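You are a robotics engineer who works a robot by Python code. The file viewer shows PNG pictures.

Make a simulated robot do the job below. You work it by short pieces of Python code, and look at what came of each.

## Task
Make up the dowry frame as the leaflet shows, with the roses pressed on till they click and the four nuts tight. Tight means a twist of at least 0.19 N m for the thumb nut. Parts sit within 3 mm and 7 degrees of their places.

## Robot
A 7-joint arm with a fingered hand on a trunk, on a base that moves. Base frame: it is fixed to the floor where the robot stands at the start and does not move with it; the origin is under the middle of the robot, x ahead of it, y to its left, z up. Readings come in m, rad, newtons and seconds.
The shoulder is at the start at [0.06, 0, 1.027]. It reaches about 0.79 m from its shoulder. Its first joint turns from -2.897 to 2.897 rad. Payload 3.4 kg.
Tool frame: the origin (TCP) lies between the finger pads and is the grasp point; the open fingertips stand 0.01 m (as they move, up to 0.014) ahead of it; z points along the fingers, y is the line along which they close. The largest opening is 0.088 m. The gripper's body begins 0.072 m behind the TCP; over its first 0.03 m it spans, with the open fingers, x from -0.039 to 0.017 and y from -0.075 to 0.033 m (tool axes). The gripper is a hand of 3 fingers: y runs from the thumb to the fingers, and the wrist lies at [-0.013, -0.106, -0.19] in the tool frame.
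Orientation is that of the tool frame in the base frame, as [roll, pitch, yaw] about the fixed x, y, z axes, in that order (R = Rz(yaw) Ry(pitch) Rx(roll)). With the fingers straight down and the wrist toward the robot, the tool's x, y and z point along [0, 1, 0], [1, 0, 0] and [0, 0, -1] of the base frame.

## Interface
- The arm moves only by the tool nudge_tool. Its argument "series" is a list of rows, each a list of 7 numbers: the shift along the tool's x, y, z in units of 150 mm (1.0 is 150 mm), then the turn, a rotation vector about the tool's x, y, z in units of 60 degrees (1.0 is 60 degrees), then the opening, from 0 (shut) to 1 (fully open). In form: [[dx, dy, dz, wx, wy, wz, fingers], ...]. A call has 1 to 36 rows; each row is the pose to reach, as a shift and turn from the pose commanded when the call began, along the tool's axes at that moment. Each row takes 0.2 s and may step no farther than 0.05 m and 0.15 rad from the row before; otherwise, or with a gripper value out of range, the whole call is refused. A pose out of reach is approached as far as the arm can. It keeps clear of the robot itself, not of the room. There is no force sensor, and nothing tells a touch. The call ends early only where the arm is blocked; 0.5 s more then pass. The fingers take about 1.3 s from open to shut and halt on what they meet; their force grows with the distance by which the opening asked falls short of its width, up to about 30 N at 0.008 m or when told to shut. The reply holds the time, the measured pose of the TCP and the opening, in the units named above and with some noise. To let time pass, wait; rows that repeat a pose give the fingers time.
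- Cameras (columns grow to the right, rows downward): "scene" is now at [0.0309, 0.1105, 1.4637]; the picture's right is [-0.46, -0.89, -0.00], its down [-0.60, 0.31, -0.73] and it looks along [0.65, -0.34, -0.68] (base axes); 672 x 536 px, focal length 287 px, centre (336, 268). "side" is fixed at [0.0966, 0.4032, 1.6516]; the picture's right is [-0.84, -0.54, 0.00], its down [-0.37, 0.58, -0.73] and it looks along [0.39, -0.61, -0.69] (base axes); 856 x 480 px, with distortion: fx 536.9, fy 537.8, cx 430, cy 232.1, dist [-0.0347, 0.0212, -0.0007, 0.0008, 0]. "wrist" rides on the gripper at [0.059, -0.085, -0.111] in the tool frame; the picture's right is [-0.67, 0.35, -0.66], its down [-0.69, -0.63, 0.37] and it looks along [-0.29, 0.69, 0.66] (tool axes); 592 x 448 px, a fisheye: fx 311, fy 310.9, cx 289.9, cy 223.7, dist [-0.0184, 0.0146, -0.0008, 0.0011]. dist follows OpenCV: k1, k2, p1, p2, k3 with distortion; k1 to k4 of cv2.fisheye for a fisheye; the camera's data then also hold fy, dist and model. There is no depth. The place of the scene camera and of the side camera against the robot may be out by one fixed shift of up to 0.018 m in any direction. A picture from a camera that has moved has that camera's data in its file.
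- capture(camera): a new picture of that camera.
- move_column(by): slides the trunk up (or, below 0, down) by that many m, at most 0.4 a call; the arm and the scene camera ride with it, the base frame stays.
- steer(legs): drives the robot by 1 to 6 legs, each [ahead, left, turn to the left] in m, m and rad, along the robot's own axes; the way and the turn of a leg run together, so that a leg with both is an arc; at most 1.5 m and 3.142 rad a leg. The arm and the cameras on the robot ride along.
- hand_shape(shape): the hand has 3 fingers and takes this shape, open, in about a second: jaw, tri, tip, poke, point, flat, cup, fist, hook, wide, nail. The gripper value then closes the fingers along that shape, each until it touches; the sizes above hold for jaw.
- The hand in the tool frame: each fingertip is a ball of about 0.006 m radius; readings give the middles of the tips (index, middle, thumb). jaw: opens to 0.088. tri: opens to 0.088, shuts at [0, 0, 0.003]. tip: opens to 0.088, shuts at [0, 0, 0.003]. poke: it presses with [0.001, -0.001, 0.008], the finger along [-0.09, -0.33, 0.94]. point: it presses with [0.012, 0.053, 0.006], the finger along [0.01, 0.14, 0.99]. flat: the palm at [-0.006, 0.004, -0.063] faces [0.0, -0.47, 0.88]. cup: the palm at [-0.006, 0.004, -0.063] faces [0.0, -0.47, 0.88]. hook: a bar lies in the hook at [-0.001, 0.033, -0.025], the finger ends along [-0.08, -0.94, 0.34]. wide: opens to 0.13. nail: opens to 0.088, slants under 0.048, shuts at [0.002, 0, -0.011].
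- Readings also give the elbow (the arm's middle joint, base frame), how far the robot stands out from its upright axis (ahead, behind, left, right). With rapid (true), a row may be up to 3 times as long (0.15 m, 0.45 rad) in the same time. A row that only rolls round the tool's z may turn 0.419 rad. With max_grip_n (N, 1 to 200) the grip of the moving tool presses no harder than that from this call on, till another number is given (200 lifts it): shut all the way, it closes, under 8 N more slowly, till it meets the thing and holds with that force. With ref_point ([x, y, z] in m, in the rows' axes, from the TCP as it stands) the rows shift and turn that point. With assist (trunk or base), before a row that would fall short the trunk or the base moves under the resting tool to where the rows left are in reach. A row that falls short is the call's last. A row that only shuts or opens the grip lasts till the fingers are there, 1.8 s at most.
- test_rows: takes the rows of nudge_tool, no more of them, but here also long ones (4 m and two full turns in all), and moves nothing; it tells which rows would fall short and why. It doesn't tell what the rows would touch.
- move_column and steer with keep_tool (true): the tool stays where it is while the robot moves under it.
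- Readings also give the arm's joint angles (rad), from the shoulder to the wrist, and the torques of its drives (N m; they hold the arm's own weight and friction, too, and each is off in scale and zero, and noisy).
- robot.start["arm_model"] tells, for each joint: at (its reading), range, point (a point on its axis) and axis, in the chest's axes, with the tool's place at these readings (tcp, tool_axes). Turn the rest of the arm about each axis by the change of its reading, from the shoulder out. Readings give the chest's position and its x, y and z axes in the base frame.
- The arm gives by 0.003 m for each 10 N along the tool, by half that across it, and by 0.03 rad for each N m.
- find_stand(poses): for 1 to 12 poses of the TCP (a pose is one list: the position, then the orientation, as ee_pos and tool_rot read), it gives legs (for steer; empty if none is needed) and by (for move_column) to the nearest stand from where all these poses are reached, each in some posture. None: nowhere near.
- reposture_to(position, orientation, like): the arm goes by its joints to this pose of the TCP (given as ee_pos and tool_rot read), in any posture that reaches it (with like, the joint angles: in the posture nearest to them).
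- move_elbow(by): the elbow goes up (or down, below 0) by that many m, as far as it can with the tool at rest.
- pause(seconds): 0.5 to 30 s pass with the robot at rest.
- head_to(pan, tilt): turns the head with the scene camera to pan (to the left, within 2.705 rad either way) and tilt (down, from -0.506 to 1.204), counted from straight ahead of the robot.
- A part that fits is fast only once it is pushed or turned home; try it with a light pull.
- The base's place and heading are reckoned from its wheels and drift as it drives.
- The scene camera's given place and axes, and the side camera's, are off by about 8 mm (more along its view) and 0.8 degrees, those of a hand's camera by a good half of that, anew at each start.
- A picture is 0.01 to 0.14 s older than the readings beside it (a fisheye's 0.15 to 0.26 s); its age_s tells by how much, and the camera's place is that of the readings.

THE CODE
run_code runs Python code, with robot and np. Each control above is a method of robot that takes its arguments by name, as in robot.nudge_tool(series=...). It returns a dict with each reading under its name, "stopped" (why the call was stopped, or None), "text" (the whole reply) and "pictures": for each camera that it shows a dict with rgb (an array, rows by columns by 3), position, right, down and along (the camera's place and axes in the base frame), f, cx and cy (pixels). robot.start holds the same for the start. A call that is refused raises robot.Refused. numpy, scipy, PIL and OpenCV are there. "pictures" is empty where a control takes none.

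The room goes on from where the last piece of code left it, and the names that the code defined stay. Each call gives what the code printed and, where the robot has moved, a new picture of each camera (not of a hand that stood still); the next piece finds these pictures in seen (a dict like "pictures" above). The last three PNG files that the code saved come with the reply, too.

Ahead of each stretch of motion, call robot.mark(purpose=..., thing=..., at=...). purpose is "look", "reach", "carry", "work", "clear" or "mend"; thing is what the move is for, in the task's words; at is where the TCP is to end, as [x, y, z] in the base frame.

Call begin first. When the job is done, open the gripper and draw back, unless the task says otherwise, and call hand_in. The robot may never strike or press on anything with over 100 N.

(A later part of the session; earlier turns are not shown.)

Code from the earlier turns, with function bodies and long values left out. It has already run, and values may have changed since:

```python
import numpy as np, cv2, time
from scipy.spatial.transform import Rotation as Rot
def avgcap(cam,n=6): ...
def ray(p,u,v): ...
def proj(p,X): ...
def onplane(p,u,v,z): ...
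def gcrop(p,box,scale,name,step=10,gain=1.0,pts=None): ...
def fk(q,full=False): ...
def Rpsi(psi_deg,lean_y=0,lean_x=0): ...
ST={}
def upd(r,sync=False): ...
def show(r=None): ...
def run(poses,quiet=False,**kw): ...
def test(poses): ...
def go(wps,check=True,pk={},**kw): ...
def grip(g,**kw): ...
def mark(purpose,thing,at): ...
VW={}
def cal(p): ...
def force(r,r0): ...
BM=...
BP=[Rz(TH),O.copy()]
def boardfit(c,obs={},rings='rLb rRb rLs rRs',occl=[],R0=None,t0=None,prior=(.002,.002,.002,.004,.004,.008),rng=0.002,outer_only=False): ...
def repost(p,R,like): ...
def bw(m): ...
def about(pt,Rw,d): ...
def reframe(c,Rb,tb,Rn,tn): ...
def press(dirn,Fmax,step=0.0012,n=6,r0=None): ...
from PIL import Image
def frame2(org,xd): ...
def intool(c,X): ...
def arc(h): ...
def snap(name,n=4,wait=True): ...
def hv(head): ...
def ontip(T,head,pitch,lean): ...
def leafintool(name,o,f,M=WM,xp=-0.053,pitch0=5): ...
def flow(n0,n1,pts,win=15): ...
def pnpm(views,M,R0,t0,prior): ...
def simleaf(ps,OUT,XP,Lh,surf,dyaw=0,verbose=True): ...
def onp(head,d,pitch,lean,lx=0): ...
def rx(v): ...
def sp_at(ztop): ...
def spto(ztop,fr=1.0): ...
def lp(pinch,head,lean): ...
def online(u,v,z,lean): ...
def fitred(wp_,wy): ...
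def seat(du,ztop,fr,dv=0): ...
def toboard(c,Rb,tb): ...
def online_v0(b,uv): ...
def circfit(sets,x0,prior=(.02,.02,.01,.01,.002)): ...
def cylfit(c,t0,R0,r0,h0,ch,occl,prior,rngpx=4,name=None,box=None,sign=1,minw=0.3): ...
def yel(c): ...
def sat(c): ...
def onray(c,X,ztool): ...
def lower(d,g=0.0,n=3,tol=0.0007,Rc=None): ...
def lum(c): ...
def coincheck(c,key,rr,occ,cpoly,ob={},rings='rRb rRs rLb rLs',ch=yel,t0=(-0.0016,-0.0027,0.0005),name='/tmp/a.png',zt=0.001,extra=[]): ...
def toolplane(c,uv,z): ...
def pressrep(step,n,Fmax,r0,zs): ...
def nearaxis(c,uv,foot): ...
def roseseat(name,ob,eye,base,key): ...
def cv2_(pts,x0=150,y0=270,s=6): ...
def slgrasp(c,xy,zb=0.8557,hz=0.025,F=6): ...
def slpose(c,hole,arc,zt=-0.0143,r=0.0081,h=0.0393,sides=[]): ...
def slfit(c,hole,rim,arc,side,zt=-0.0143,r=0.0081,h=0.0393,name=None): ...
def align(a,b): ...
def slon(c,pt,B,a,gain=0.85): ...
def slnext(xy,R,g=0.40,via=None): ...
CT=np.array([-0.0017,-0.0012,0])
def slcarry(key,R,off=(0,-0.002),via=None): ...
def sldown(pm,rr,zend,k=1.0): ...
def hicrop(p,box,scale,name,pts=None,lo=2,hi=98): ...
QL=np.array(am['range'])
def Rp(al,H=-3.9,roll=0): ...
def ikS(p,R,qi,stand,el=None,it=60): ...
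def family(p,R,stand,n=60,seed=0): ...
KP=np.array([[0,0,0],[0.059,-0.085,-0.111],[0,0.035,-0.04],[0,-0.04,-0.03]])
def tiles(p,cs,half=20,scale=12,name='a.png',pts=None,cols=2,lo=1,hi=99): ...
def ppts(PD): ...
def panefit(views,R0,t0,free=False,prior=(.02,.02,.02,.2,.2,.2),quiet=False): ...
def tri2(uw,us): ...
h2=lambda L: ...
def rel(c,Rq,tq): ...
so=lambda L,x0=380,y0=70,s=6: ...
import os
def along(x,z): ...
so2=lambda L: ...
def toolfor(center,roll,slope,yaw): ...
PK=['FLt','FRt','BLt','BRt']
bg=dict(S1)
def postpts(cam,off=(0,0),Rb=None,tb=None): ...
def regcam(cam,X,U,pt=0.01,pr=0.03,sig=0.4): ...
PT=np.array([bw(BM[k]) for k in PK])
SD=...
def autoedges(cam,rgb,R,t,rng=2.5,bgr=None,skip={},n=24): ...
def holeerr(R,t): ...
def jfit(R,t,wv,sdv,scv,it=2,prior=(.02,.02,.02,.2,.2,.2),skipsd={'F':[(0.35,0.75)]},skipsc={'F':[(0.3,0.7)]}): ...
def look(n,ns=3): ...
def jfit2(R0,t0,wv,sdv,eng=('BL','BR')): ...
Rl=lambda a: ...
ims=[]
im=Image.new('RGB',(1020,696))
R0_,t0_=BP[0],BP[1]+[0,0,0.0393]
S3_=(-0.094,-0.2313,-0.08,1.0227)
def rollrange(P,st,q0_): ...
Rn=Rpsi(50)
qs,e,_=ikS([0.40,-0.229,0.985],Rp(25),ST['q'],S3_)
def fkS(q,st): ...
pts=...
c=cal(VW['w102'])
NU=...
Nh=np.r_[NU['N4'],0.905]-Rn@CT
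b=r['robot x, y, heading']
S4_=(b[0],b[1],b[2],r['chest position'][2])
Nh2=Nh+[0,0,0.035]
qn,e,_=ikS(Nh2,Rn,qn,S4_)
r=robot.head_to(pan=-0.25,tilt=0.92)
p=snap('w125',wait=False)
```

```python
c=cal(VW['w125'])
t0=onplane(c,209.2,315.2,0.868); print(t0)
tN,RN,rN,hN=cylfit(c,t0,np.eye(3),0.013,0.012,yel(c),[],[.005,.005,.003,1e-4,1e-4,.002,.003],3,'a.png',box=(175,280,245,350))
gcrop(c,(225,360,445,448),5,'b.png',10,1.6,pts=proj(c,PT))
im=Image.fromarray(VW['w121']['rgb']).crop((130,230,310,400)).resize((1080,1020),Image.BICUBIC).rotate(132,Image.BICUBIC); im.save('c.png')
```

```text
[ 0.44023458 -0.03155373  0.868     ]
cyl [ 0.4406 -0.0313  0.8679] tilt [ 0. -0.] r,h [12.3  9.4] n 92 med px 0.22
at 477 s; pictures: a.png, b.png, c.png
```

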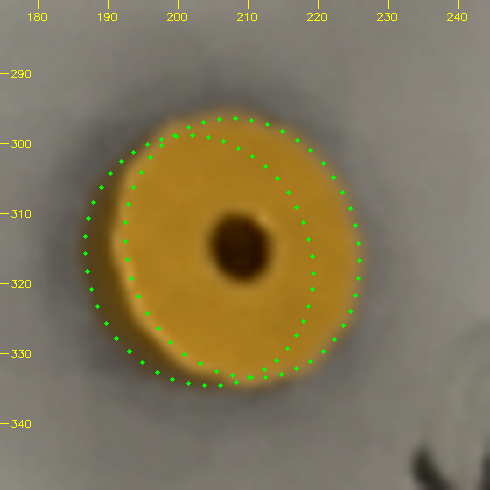

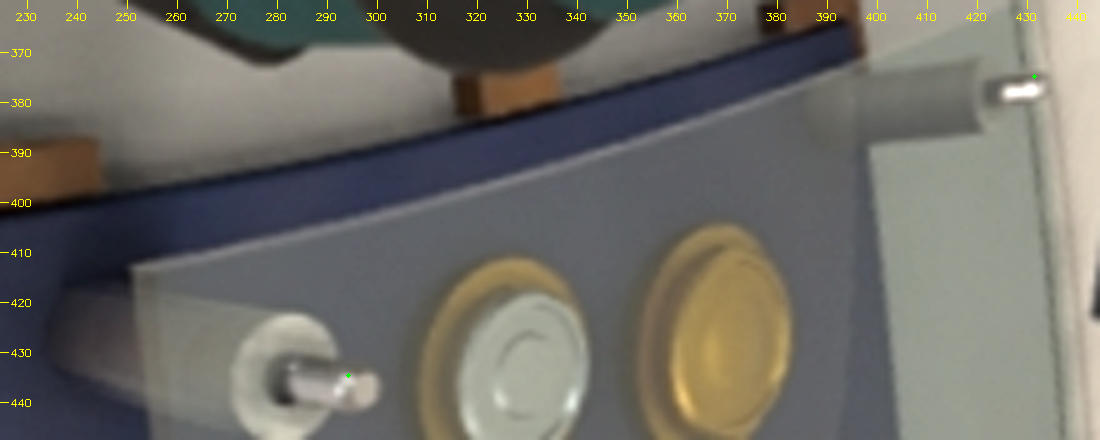

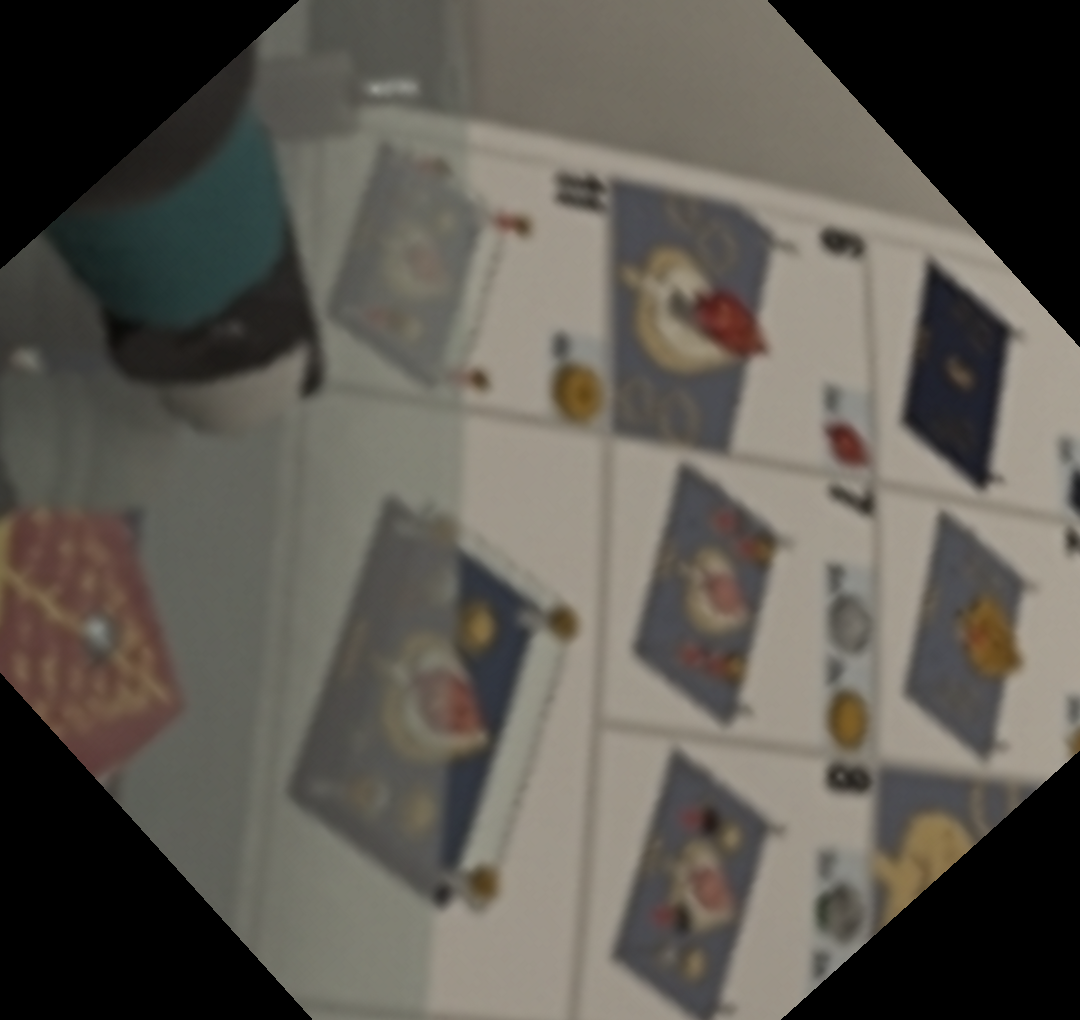

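```python
for nm,uv in [('w124',(406.5,403)),('w104',(198.5,182)),('w104',(233.5,125)),('w108',(266,187)),('w106',(224.5,223.5))]:
    cc=cal(VW[nm]); t0=onplane(cc,*uv,0.8665); cylfit(cc,t0,np.eye(3),0.0125,0.011,yel(cc),[],[.005,.005,.0005,1e-4,1e-4,.002,.003],3)
ims=[]
for nm,uv in [('w124',(406,400)),('w104',(196,186)),('w104',(230,129)),('w108',(263,190))]:
    hicrop(VW[nm],(uv[0]-30,uv[1]-30,uv[0]+30,uv[1]+30),9,'_u.png'); ims.append(Image.open('_u.png').copy())
im=Image.new('RGB',(1080,1080))
for i,t in enumerate(ims): im.paste(t,(540*(i%2),540*(i//2)))
os.remove('_u.png'); im.save('a.png')
```

```text
cyl [ 0.4409 -0.0281  0.8665] tilt [ 0. -0.] r,h [12.1  9.4] n 92 med px 0.15
cyl [ 0.6022 -0.0611  0.8665] tilt [0. 0.] r,h [12.6  8.8] n 92 med px 0.15
cyl [ 0.6222 -0.0049  0.8665] tilt [-0.  0.] r,h [12.4  9.1] n 92 med px 0.14
cyl [ 0.4412 -0.0306  0.8665] tilt [-0.  0.] r,h [12.4  8.9] n 92 med px 0.11
cyl [ 0.4411 -0.0317  0.8665] tilt [-0.  0.] r,h [12.1  9.2] n 92 med px 0.14
at 477 s; pictures: a.png
```

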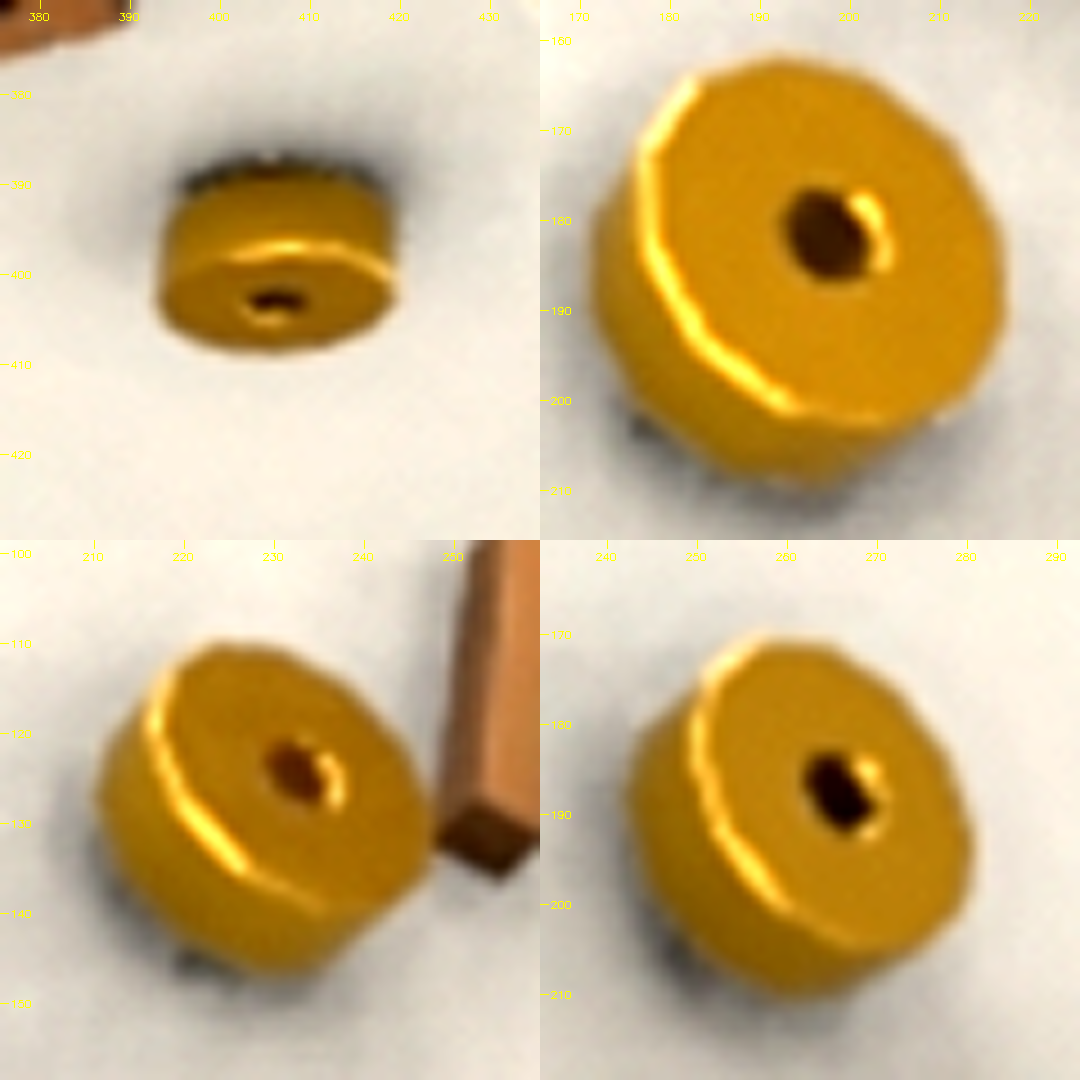

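```python
c=cal(VW['w125'])
Rb,tb=boardfit(c,dict(FLt=(297.0,437.3),BLt=(432,377.3)),'rLb rLs',[],outer_only=True,t0=BP[1]+[0.001,-0.002,0],prior=(.003,.003,.002,.003,.003,.004))
print('FL',Rb@BM['FLt']+tb,'vs',PT[0])
sd=avgcap('side',6); tiles(sd,[(396,335),(336,287),(309,301),(236,386)],half=14,scale=18,name='a.png')
```

```text
board shift [-0.6 -0.6  0.1 -1.6 -0.5 -4. ] edge pts 66 med px 0.21 {'FLt': [-1.1, 0.2], 'BLt': [0.2, -0.2]}
FL [ 0.45476058 -0.11009148  0.9167058 ] vs [ 0.45382935 -0.10785827  0.9168    ]
at 477 s; pictures: a.png
```

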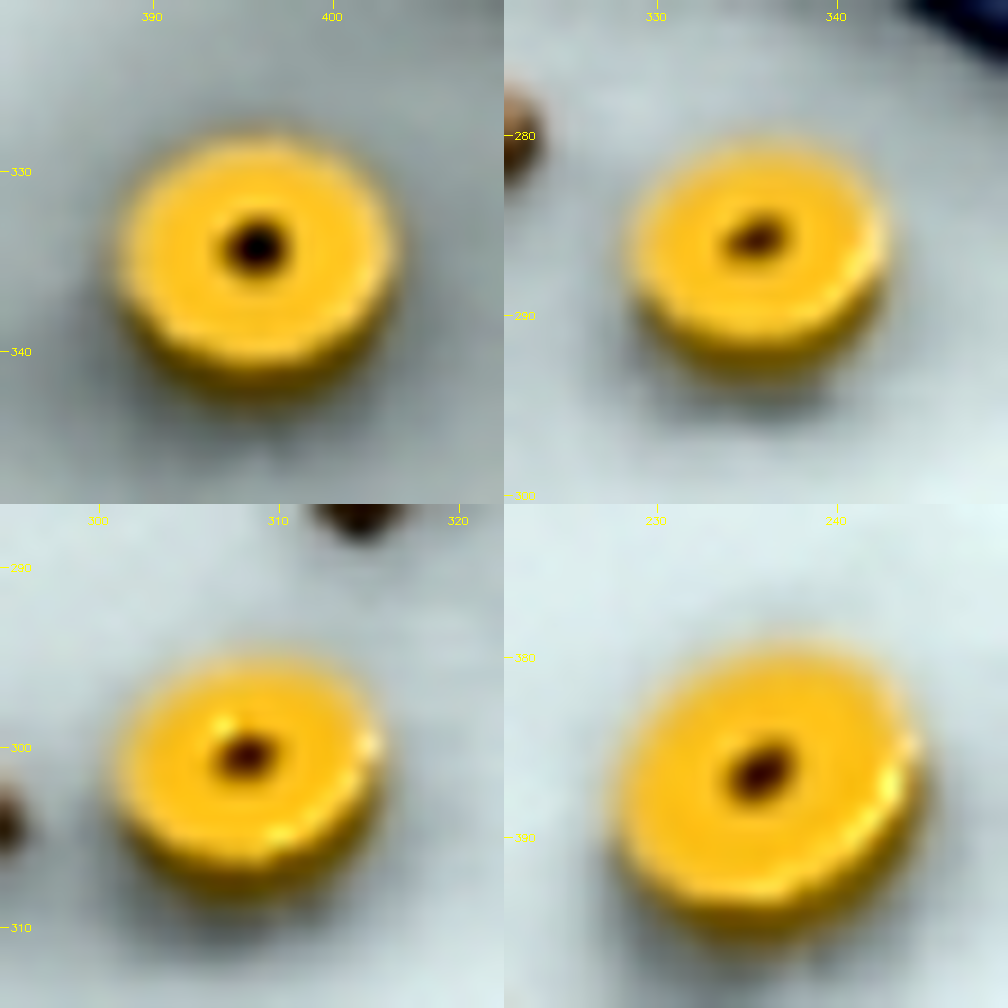

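```python
def xray(cam1,u1,cam2,u2):
    d1=ray(cam1,*u1); d2=ray(cam2,*u2); t=np.linalg.lstsq(np.c_[d1,-d2],np.array(cam2['position'])-cam1['position'],rcond=None)[0]; a=cam1['position']+d1*t[0]; b=cam2['position']+d2*t[1]; return (a+b)/2,np.linalg.norm(a-b)
def inboard(c,Rb,tb):
    q=dict(c); G=BP[0]@Rb.T; q['position']=G@(np.array(c['position'])-tb)+BP[1]
    for k in ('right','down','along'): q[k]=G@np.array(c[k])
    return q
print(xray(inboard(c,Rb,tb),(209.2,315.2),SD,(395.8,334.2)))
c104=cal(VW['w102']); R4_,t4_=boardfit(c104,dict(BLb=(200.0,319.8),BLt=(240,310.3)),'rLb rLs',[],outer_only=True,t0=BP[1]+[0.002,-0.003,0],prior=(.003,.003,.002,.003,.003,.004))
for uw,us in [((159.7,224),(335.6,285.6)),((193,168.7),(308.2,300.4)),((203,33.5),(235.8,386.4))]: print(xray(inboard(c104,R4_,t4_),uw,SD,us))
```

```text
(array([ 0.43842284, -0.0294036 ,  0.86909077]), np.float64(0.00015635762359575786))
board shift [-0.4  0.4 -0.2  1.4  0.2  0.5] edge pts 84 med px 0.16 {'BLb': [-0.6, -0.0], 'BLt': [-1.1, -1.1]}
(array([ 0.59943754, -0.05932112,  0.8680799 ]), np.float64(0.0010398973875728116))
(array([ 0.61935517, -0.004305  ,  0.86756537]), np.float64(0.0012370003109260352))
(array([0.59779807, 0.19370305, 0.86729999]), np.float64(0.001008246198127022))
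at 477 s; pictures: none, as the robot has not moved
```

```python
CT=np.array([-0.0016,-0.0018,0])
def nutgrab(c,xy,F=8,g=0.42,z=0.8668):
    tgt=np.r_[xy,z]-c['tR']@CT; d=tgt-c['tp']; pm=ST['p']+d; mark('reach','thumb nut',pm); p0=ST['pc'].copy(); rr=ST['r']
    go([(p0+d*[1,1,0.5],ST['Rc'],g),(p0+d+[0,0,0.003],ST['Rc'],g,0.015)],pk=dict(v=0.025,acc=0.008,blend=0.015),quiet=True)
    e=pm-ST['p']; print('miss',np.round(e*1e3,1))
    run([(ST['pc']+e*[.8,.8,.9],ST['Rc'],g-0.04)],quiet=True); print('miss',np.round((pm-ST['p'])*1e3,1),np.round(force(ST['r'],rr),1))
    grip(0.0,max_grip_n=F)
nutgrab(c,[0.4404,-0.0314])
p=snap('w126'); show(); gcrop(p,(200,220,340,350),8,'a.png',10,1.6)
```

```text
miss [ 1.1 -0.6 -4.1]
miss [-1.2  0.  -0.2] [-1.1 -1.4  3.1]
t 481.2 stop None p [0.4414, -0.0297, 0.8674] err mm [-0.   1.   1.2] deg [ 0.23 -0.05 -0.37] gap 0.0203 tips [[0.0048, 0.0135, 0.0029], [-0.0094, 0.0132, 0.0032], [0.0004, -0.0193, 0.0019]]
   q [1.23, 0.754, 1.517, 2.361, -0.897, 0.347, -0.072] tau [-0.27, -4.54, 4.08, -2.73, 0.0, -0.6, 0.04] base [0.0448, -0.1353, -0.08] chest z 1.0206
t 481.7 stop None p [0.4414, -0.0297, 0.8676] err mm [-0.   1.   1.4] deg [ 0.23 -0.05 -0.37] gap 0.0175 tips [[0.0051, 0.0135, 0.0035], [-0.0094, 0.0132, 0.0032], [-0.0001, -0.0188, 0.0032]]
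   q [1.23, 0.754, 1.517, 2.36, -0.895, 0.347, -0.072] tau [-0.2, -4.18, 4.08, -2.71, 0.04, -0.44, 0.03] base [0.0448, -0.1353, -0.08] chest z 1.0206
at 482 s; pictures: scene, wrist, side, a.png
```

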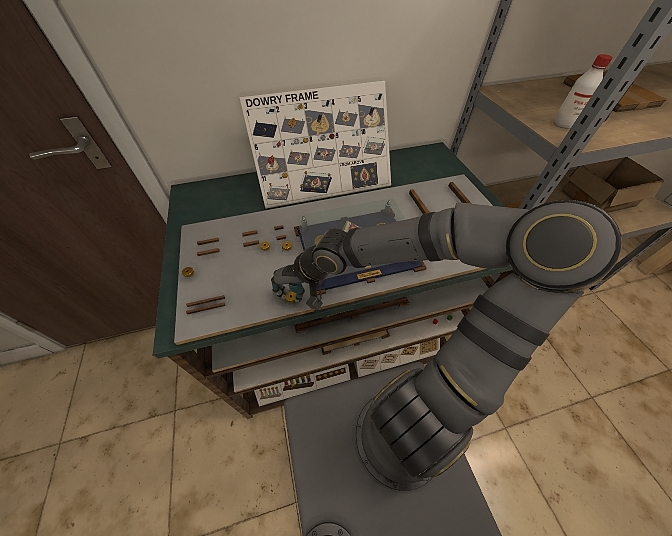

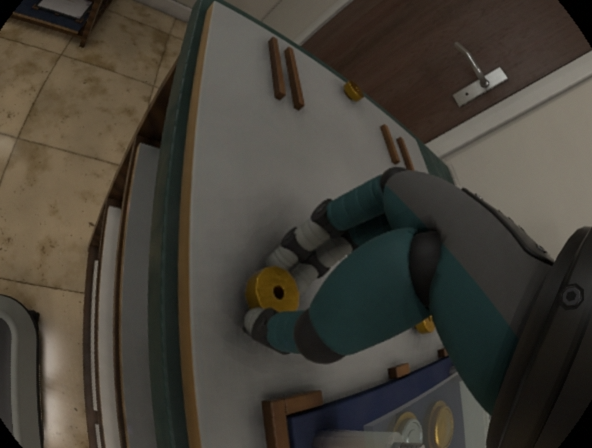

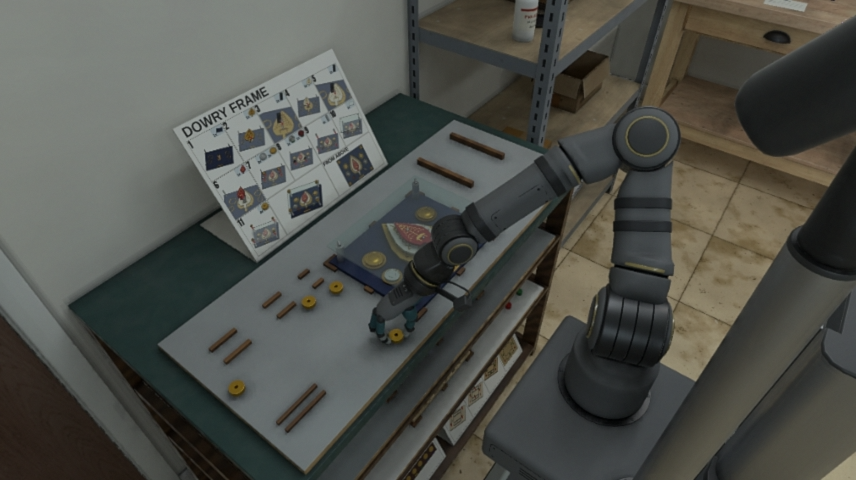

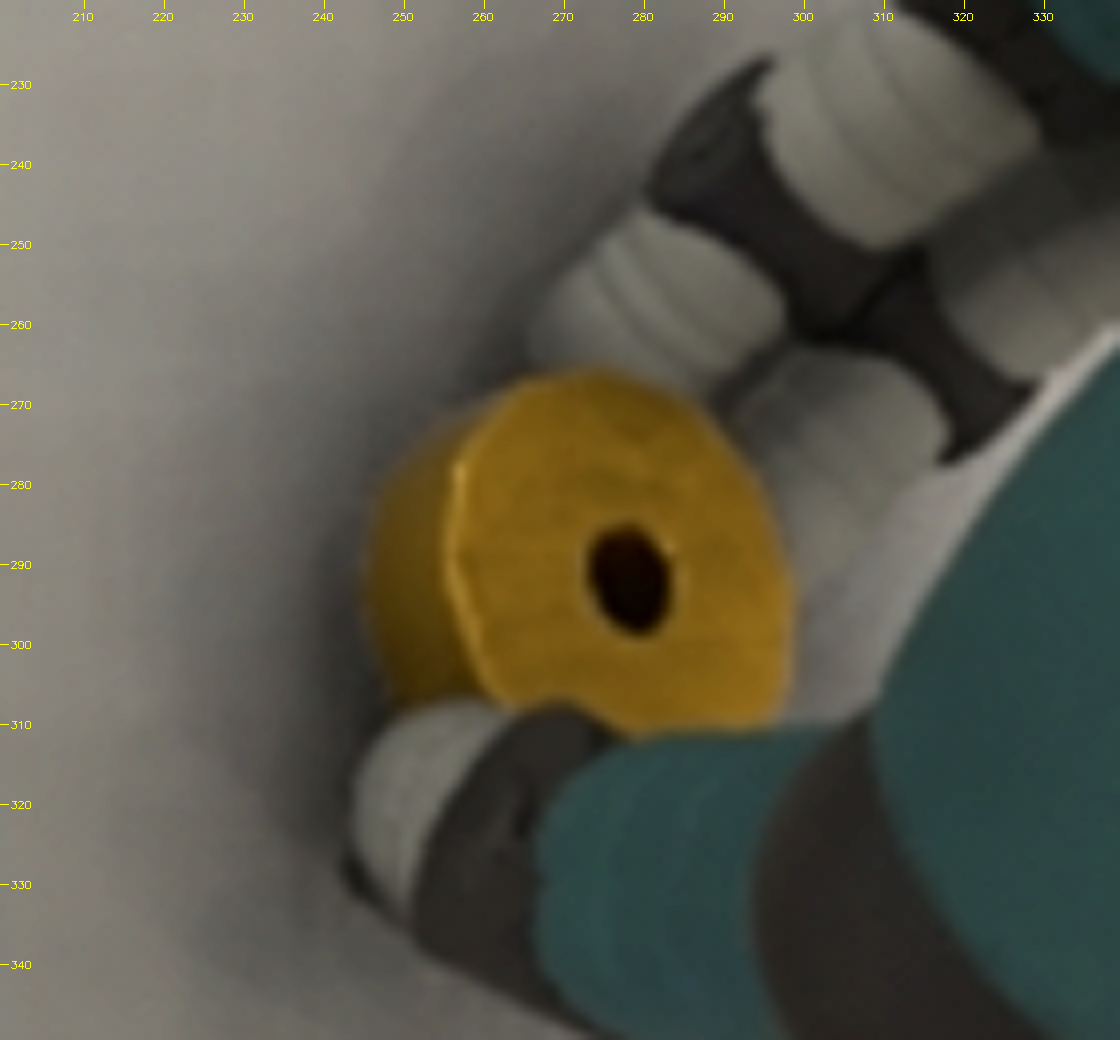

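```python
c=cal(VW['w126'])
THUMB=[(243,322),(246,311),(257,306),(276,311),(310,308),(330,340),(250,345)]
def nutfit(c,hole,ztool,name=None,prior=(.002,.002,.0004,.04,.04,.0003,.0004)):
    T=toolplane(c,hole,ztool); T=T if np.linalg.norm(T)>0.2 else c['tR']@T+c['tp']
    R0=c['tR']@np.diag([1,-1,-1.]); t,R,r,h=cylfit(c,T,R0,0.0125,0.0096,yel(c),[THUMB],prior,3,name,box=(225,245,325,335))
    a=c['tR'].T@(-R[:,2]); Tt=intool(c,t); print('hole in tool',np.round(intool(c,T)*1e3,1),'fit top',np.round(Tt*1e3,1),'tilt',np.round(np.degrees(a[:2]),1)); return Tt,a
zt=c['tp'][2]-0.868; print(zt)
Tn,an=nutfit(c,(278.6,291.3),zt,'a.png')
def nutcarry(key,R,Tn,off=(0.001,-0.002),via=[],gap=0.018):
    h=bw(BM[key])+[off[0],off[1],gap]-R@(Tn+[0,0,0.012]); mark('carry','thumb nut',h-[0,0,gap]); p0=ST['pc'].copy()
    go([(p0+[0,0,0.015],ST['Rc'],0.0,0.015),([p0[0],p0[1],h[2]],ST['Rc'],0.0)]+via+[(h,R,0.0)],pk=dict(blend=0.03))
R5=Rpsi(105)
nutcarry('FLt',R5,Tn)
p=snap('w127'); c=cal(p); gcrop(p,(185,245,325,345),8,'b.png',10,1.8); gcrop(c,(0,0,592,448),2,'c.png',20,1.5,pts=proj(c,PT))
```

```text
-0.0008202916935439175
cyl [ 0.4411 -0.0307  0.868 ] tilt [2.5 0.9] r,h [12.4  9.6] n 61 med px 0.09
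hole in tool [-0.6 -1.9 -0.8] fit top [-0.8 -1.7 -0.8] tilt [-0.9 -2.5]
t 484.7 stop None p [0.4548, -0.1059, 0.9466] err mm [1.1 2.5 0.6] deg [ 0.06 -0.1   0.16] gap 0.0185 tips [[0.005, 0.014, 0.0029], [-0.0096, 0.0133, 0.0026], [0.0001, -0.018, 0.0027]]
   q [1.112, 1.337, 1.752, 1.78, -0.7, 1.457, -1.208] tau [-0.45, -7.91, 6.88, -1.44, 0.41, -0.08, 0.01] base [0.0448, -0.1353, -0.08] chest z 1.0221
at 485 s; pictures: scene, wrist, side, a.png, b.png, c.png
```

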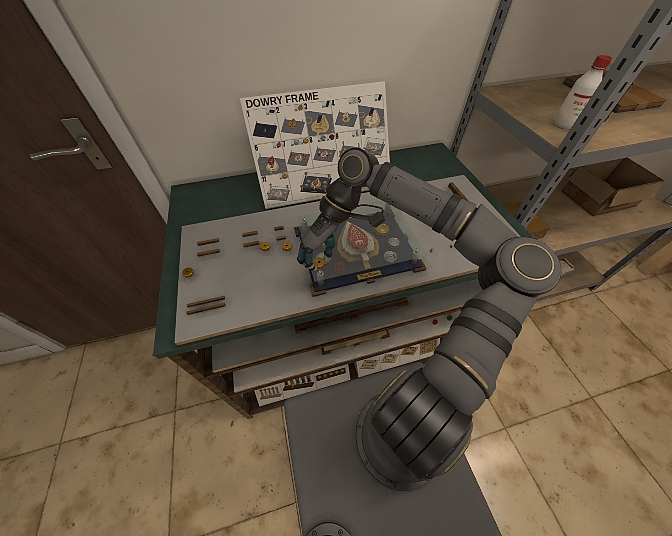

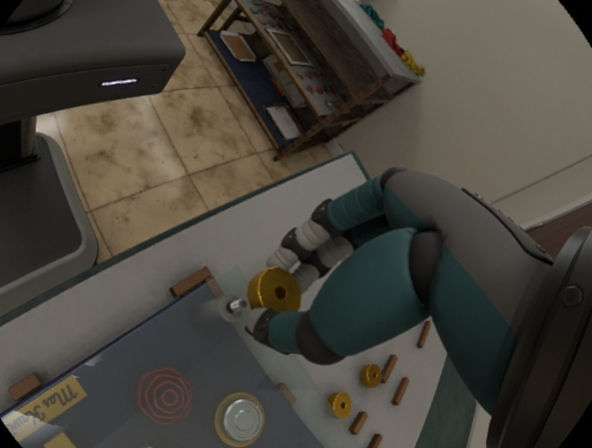

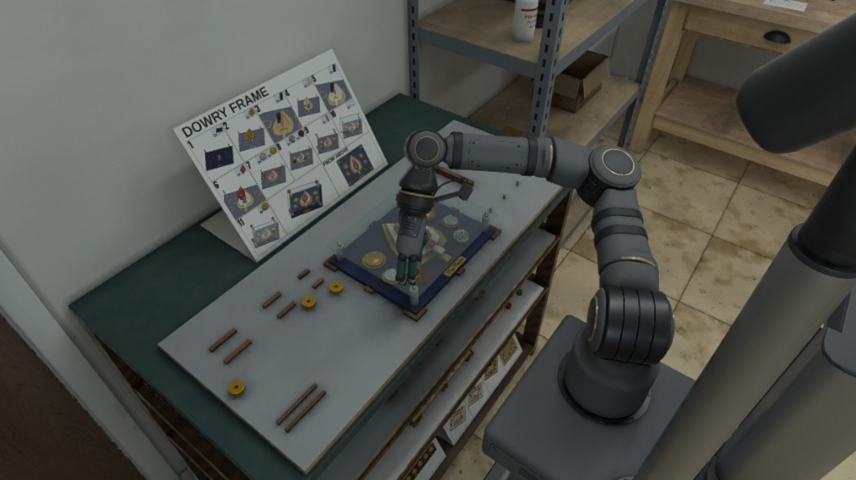

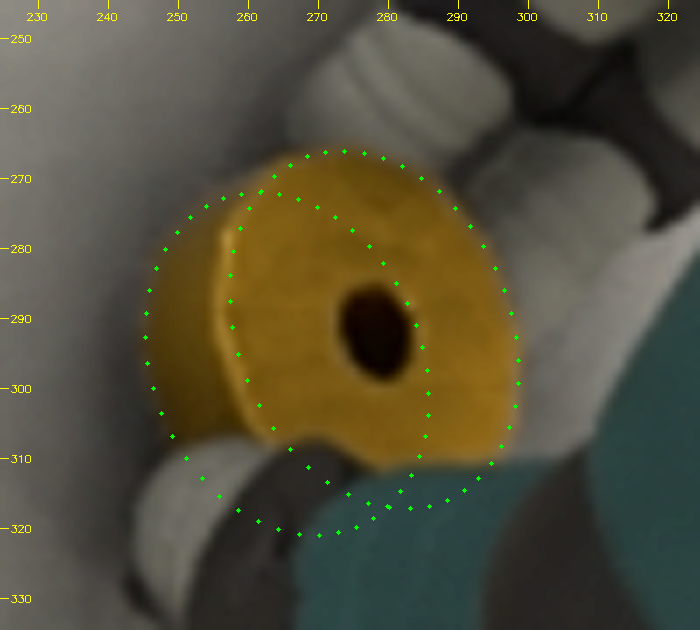

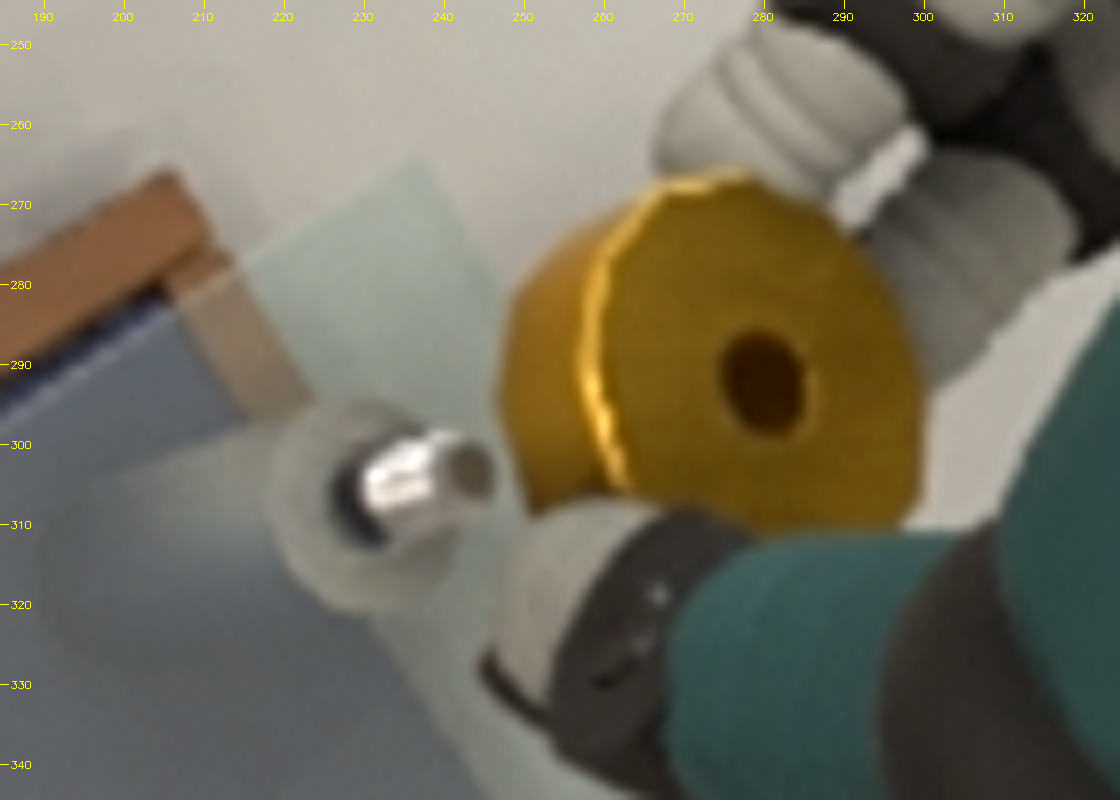

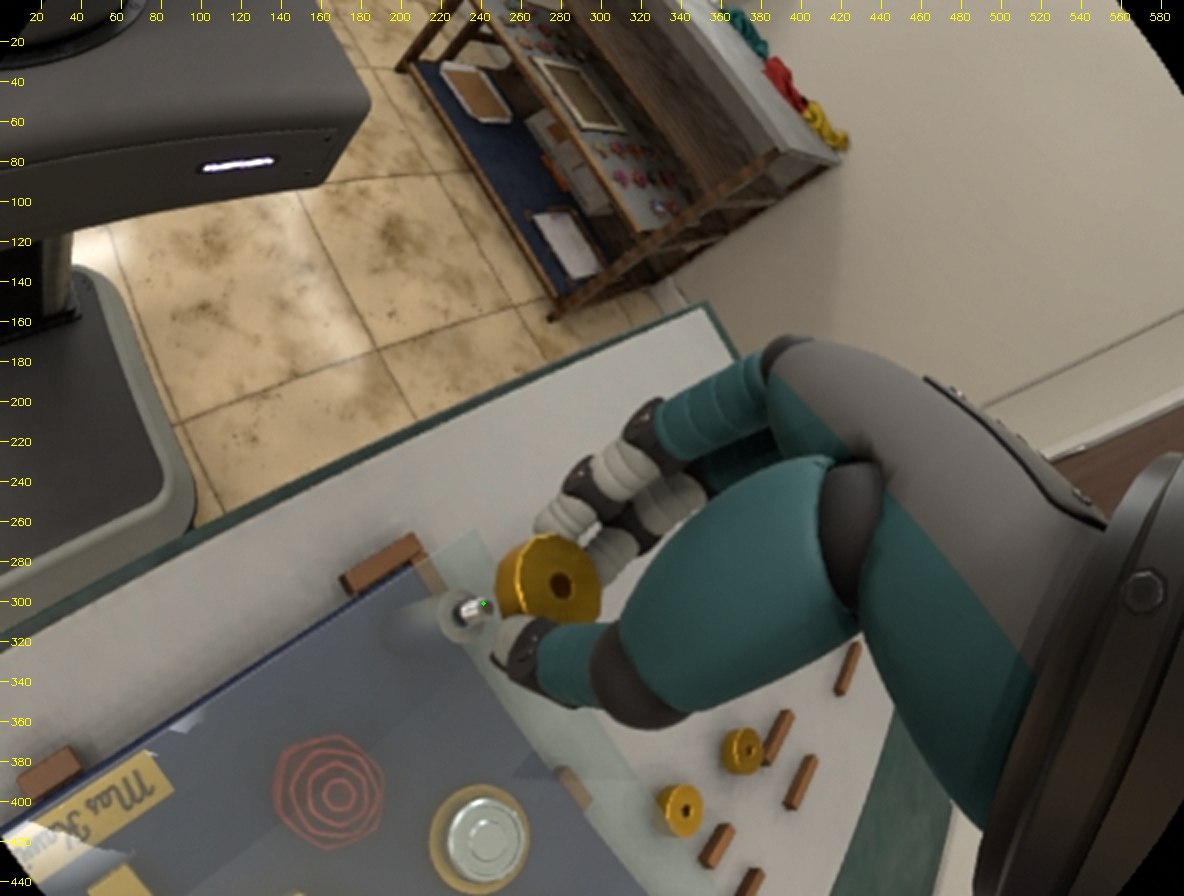

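```python
Rb,tb=boardfit(c,dict(FLt=(243.0,303.3),np1=(86.8,394.8),np4=(73.8,374.8)),'rLs',[],outer_only=True,t0=BP[1]+[0.001,-0.002,0],prior=(.003,.003,.002,.003,.003,.004))
pt=Rb@BM['FLt']+tb; print(np.round(pt,4),'in tool',np.round(intool(c,pt)*1e3,1),'on plane',np.round(intool(c,onplane(c,243.0,303.3,0.9168))*1e3,1))
THUMB=[(245,322),(248,311),(259,305),(278,311),(310,308),(330,340),(250,345)]
Tn,an=nutfit(c,(280.0,292.4),-0.0008,'a.png')
sc=avgcap('scene',6); gcrop(sc,(295,240,345,295),16,'b.png',10,1.5)
```

```text
board shift [ 0.2  0.6  0.7 -0.8  0.8 -2.5] edge pts 41 med px 0.16 {'FLt': [-1.2, 0.9], 'np1': [0.3, 1.1], 'np4': [-1.5, -0.1]}
[ 0.4554 -0.109   0.9174] in tool [-0.2 -3.3 28.9] on plane [-0.8 -2.1 29.6]
cyl [ 0.4557 -0.1071  0.9472] tilt [1.7 3.2] r,h [12.5  8.3] n 61 med px 0.16
hole in tool [-1.5 -1.8 -0.8] fit top [-1.2 -1.5 -0.8] tilt [-3.2 -1.7]
at 485 s; pictures: a.png, b.png
```

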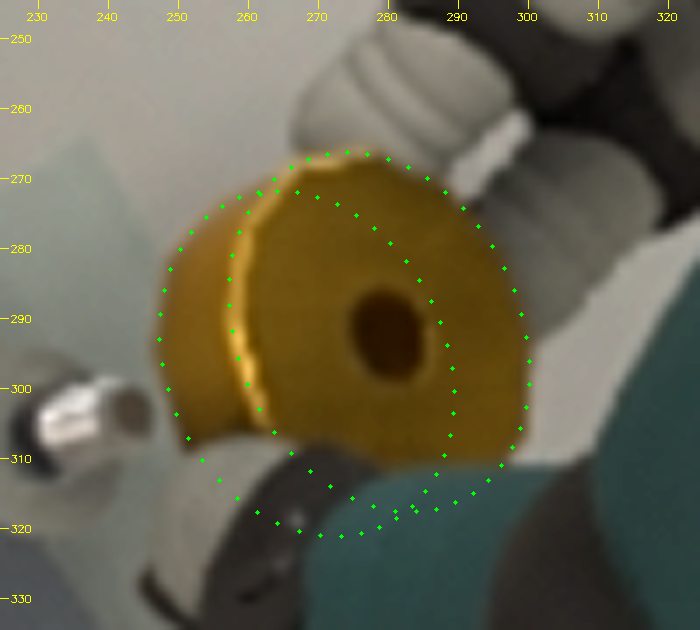

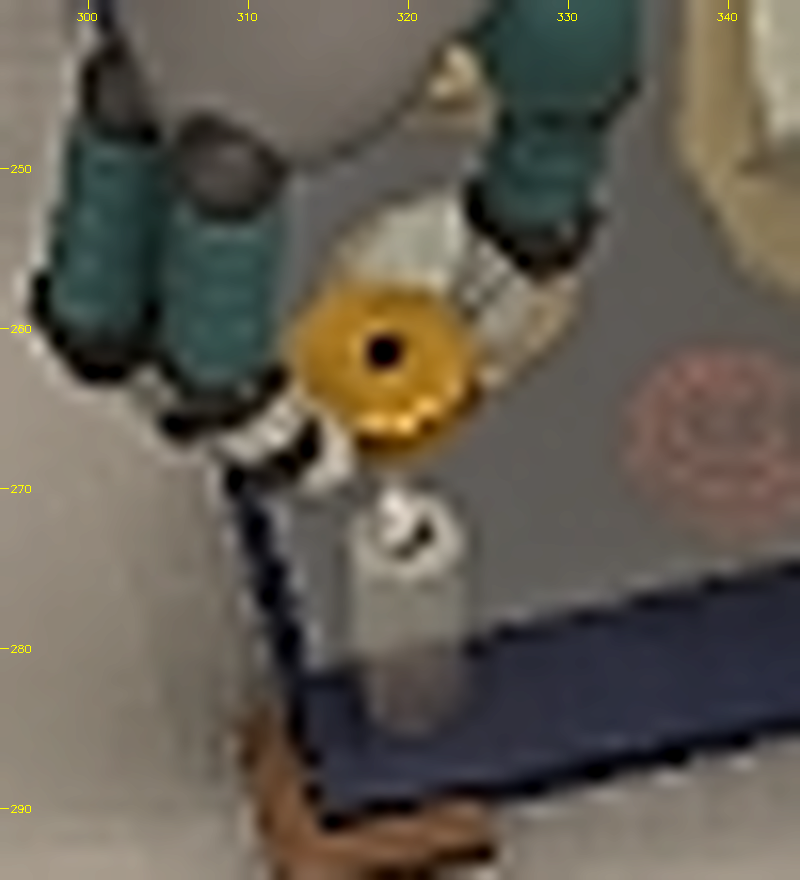

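```python
def nutdown(c,ptool,Bn,pre=0.013):
    """ptool: post tip in the tool frame; Bn: xy of the nut's hole; stops with the tip 'pre' ahead of the TCP"""
    d=c['tR']@np.r_[ptool[:2]-Bn[:2],ptool[2]-pre]; pm=ST['p']+d; p0=ST['pc'].copy(); rr=ST['r']; print('d',np.round(d*1e3,1))
    mark('carry','thumb nut',pm-[0,0,0.004])
    run([(p0+d*np.array(f),ST['Rc'],0.0) for f in ((.6,.6,.3),(1,1,.7),(1,1,.95))],quiet=True,max_grip_n=12); e=pm-ST['p']; print('miss',np.round(e*1e3,1),np.round(force(ST['r'],rr),1))
    return pm
def nutpress(pm,step=0.0016,n=6,Fmax=2.5,rr=None):
    rr=ST['r'] if rr is None else rr
    for i in range(n):
        e=pm-ST['p']; run([(ST['pc']+np.r_[e[:2]*0.6,-step],ST['Rc'],0.0)],quiet=True); F=force(ST['r'],rr)
        print('cmd z',round((ST['pc'][2]-pm[2])*1e3,1),'pos',np.round((ST['p']-pm)*1e3,1),'F',np.round(F,1))
        if F[2]>Fmax: break
    return rr
pm=nutdown(c,np.array([-0.0006,-0.0024,0.0293]),np.array([-0.0017,-0.0020]))
rr=nutpress(pm)
p=snap('w128'); gcrop(p,(185,245,325,345),8,'b.png',10,1.8); show()
sc=avgcap('scene',4); gcrop(sc,(295,240,345,295),16,'c.png',10,1.5)
```

```text
d [ -0.9  -0.7 -16.3]
miss [ 1.5  2.4 -1.4] [-0.2 -0.5  1.2]
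cmd z -1.5 pos [-0.7 -0.3 -0.7] F [-0.1  0.4 -1.3]
cmd z -3.1 pos [ 0.4 -0.3 -2.4] F [-0.4  0.   0.6]
cmd z -4.7 pos [-0.6 -0.6 -3.2] F [ 0.4 -1.8 -0.1]
cmd z -6.3 pos [ 0.  -0.2 -6. ] F [-0.8 -2.8  0.8]
cmd z -7.9 pos [ 0.  -0.1 -6.4] F [-1.  -0.9  2. ]
cmd z -9.5 pos [ 0.1  1.1 -6.3] F [-0.2 -3.3  4.4]
t 490.1 stop None p [0.4542, -0.1055, 0.9242] err mm [0.  1.2 3.3] deg [ 0.04 -0.23 -0.07] gap 0.0166 tips [[0.0049, 0.0119, 0.003], [-0.0099, 0.012, 0.0033], [0.0004, -0.0175, 0.0024]]
   q [1.121, 1.36, 1.705, 1.812, -0.73, 1.41, -1.223] tau [-1.5, -7.36, 5.2, 0.14, 0.45, -0.53, -0.04] base [0.0448, -0.1354, -0.08] chest z 1.0221
at 490 s; pictures: scene, wrist, side, b.png, c.png
```

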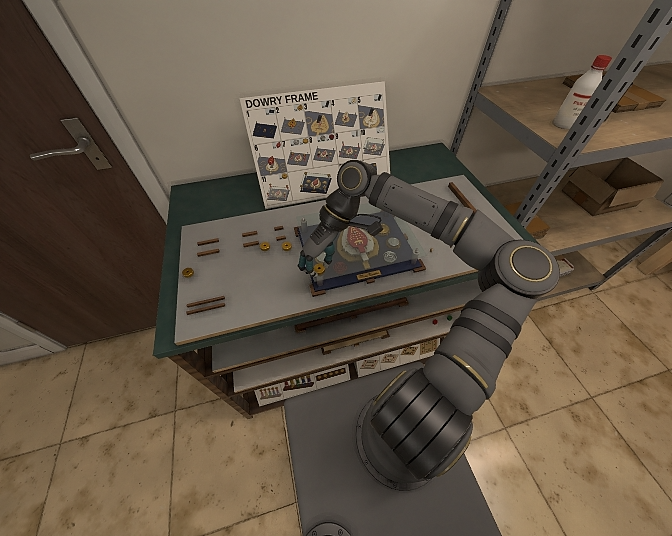

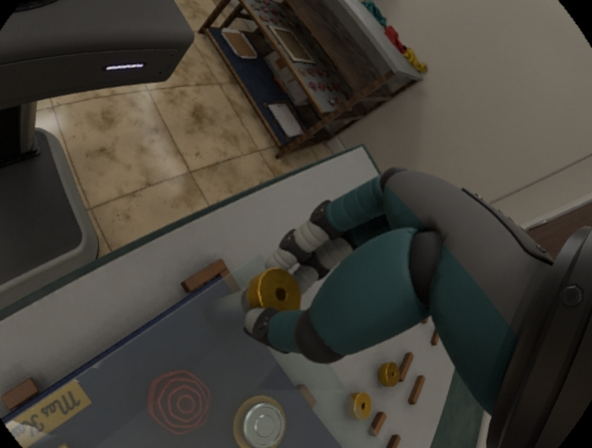

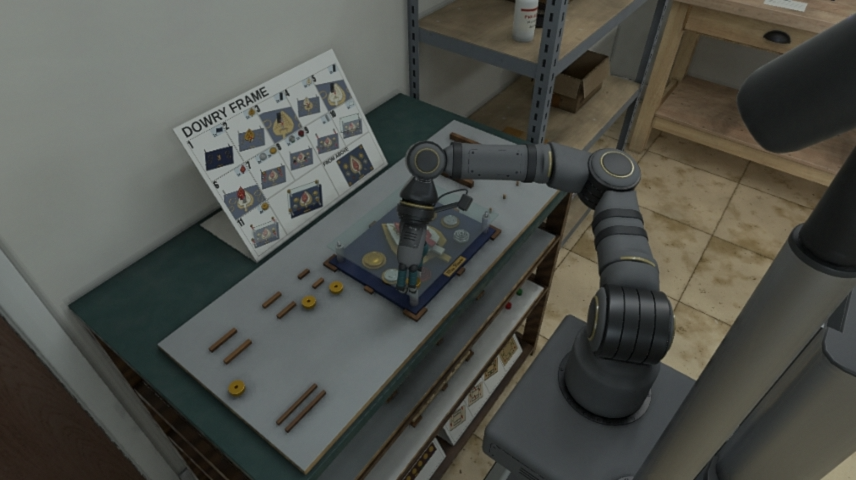

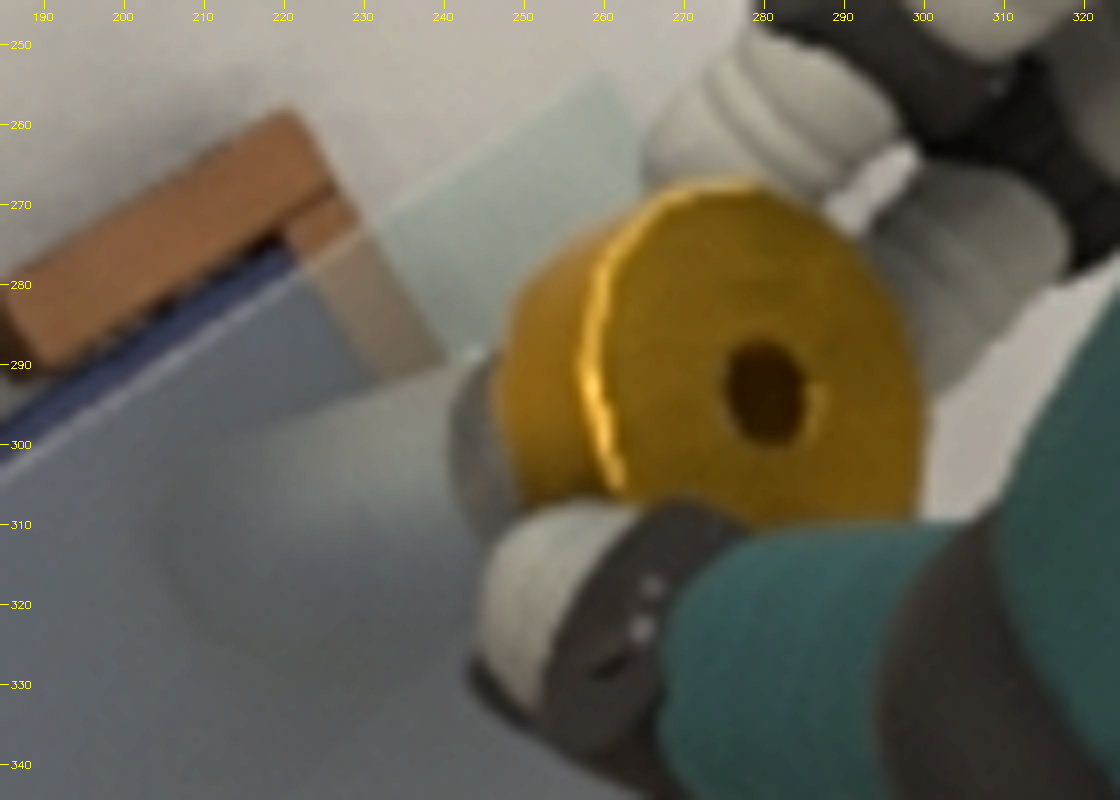

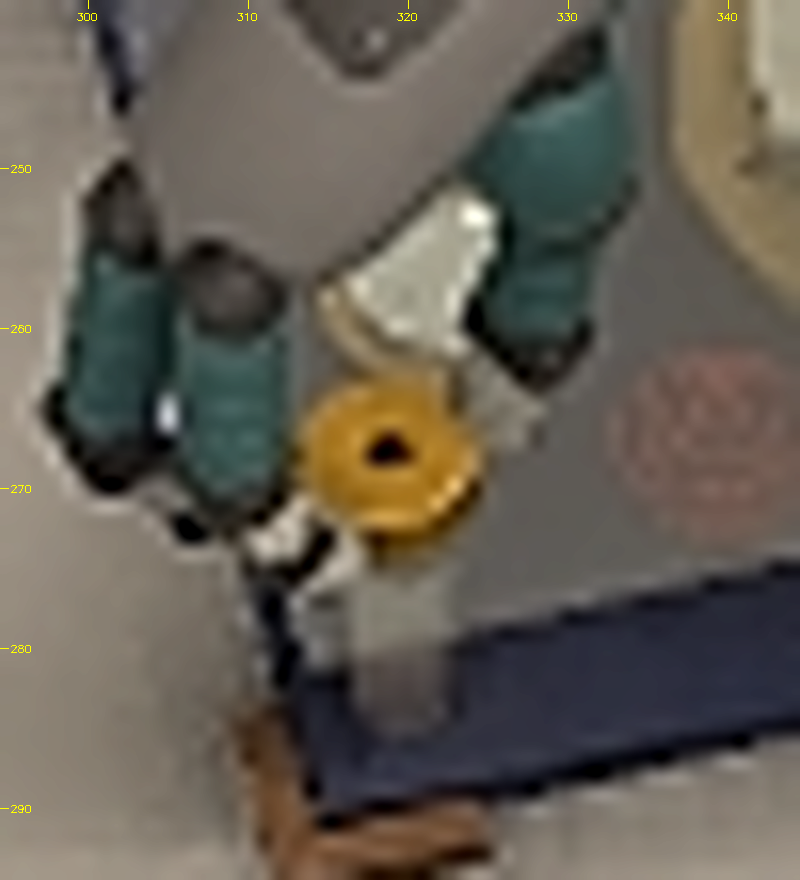

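```python
BN=np.array([-0.0017,-0.0020,0.0])
def psi_of(R): return np.degrees(np.arctan2(R[1,1],R[0,1]))
def turnposes(Pv,ps0,ps1,z0,z1,g,w=0.22,acc=0.11):
    A=np.radians(abs(ps1-ps0)); ss=np.linspace(0,A,400); vm=np.minimum(w,np.minimum(np.sqrt((0.3*acc)**2+2*acc*ss),np.sqrt((0.3*acc)**2+2*acc*(A-ss))))
    tt=np.r_[0,np.cumsum((ss[1]-ss[0])/(0.5*(vm[1:]+vm[:-1])))]; N=max(1,int(np.ceil(tt[-1]))); out=[]
    for k in range(1,N+1):
        f=np.interp(tt[-1]*k/N,tt,ss)/A; R=Rpsi(ps0+(ps1-ps0)*f); out.append((np.r_[Pv[:2],z0+(z1-z0)*f]-R@BN,R,g))
    return out
def axis_now(): return ST['p']+ST['R']@BN
def wrench(r,r0):
    q=np.array(r['joint angles']); p,R,pts,axs=fk(q,True); A=np.array(r['chest axes']).T
    J=np.c_[np.cross(axs,p-pts),axs]; d=np.array(r['joint torques'])-np.array(r0['joint torques']); W=1/np.array([.4,.5,.35,.2,.06,.06,.04])
    x=np.linalg.lstsq(np.r_[J*W[:,None],np.diag([1/8,1/8,1/8,1/.05,1/.05,1/.5])],np.r_[-d*W,np.zeros(6)],rcond=None)[0]; return A@x[:3],A@x[3:]
AX=axis_now()+[0,-0.0007,0]; print(AX, psi_of(ST['R'])); zc=ST['pc'][2]; PS_=105
ps=turnposes(AX,105,-5,zc+0.0005,zc+0.0005,0.0,w=0.18,acc=0.08); test(ps)
mark('work','thumb nut',ps[-1][0])
run(ps); PS_=-5; print('axis',np.round((axis_now()-AX)*1e3,1))
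p=snap('w129'); gcrop(p,(185,245,325,345),8,'b.png',10,1.8); print('axis',np.round((axis_now()-AX)*1e3,1))
sd=avgcap('side',4); gcrop(sd,(380,255,450,320),14,'c.png',10,1.8)
```

```text
[ 0.45635789 -0.10769447  0.92420761] 104.93076586613321
13 rows: every row is in reach
fingertips at the last pose, as now bent (base frame): [[0.471, -0.102, 0.918], [0.469, -0.117, 0.918], [0.44, -0.105, 0.918]]
t 493.2 stop None p [0.4578, -0.1063, 0.9225] err mm [-0.7 -0.1  1.1] deg [-0.08 -0.31  0.03] gap 0.0171 tips [[0.0049, 0.0119, 0.003], [-0.0095, 0.0126, 0.0032], [-0.0015, -0.0192, 0.001]]
   q [2.063, 0.255, 2.311, 2.426, -0.951, 0.389, 1.018] tau [-1.07, 1.02, 2.59, -3.91, 0.12, -0.95, 0.2] base [0.0448, -0.1354, -0.08] chest z 1.0205
axis [-0.7 -0.1 -1.7]
axis [-0.7 -0.1 -1.7]
at 494 s; pictures: scene, wrist, side, b.png, c.png
```

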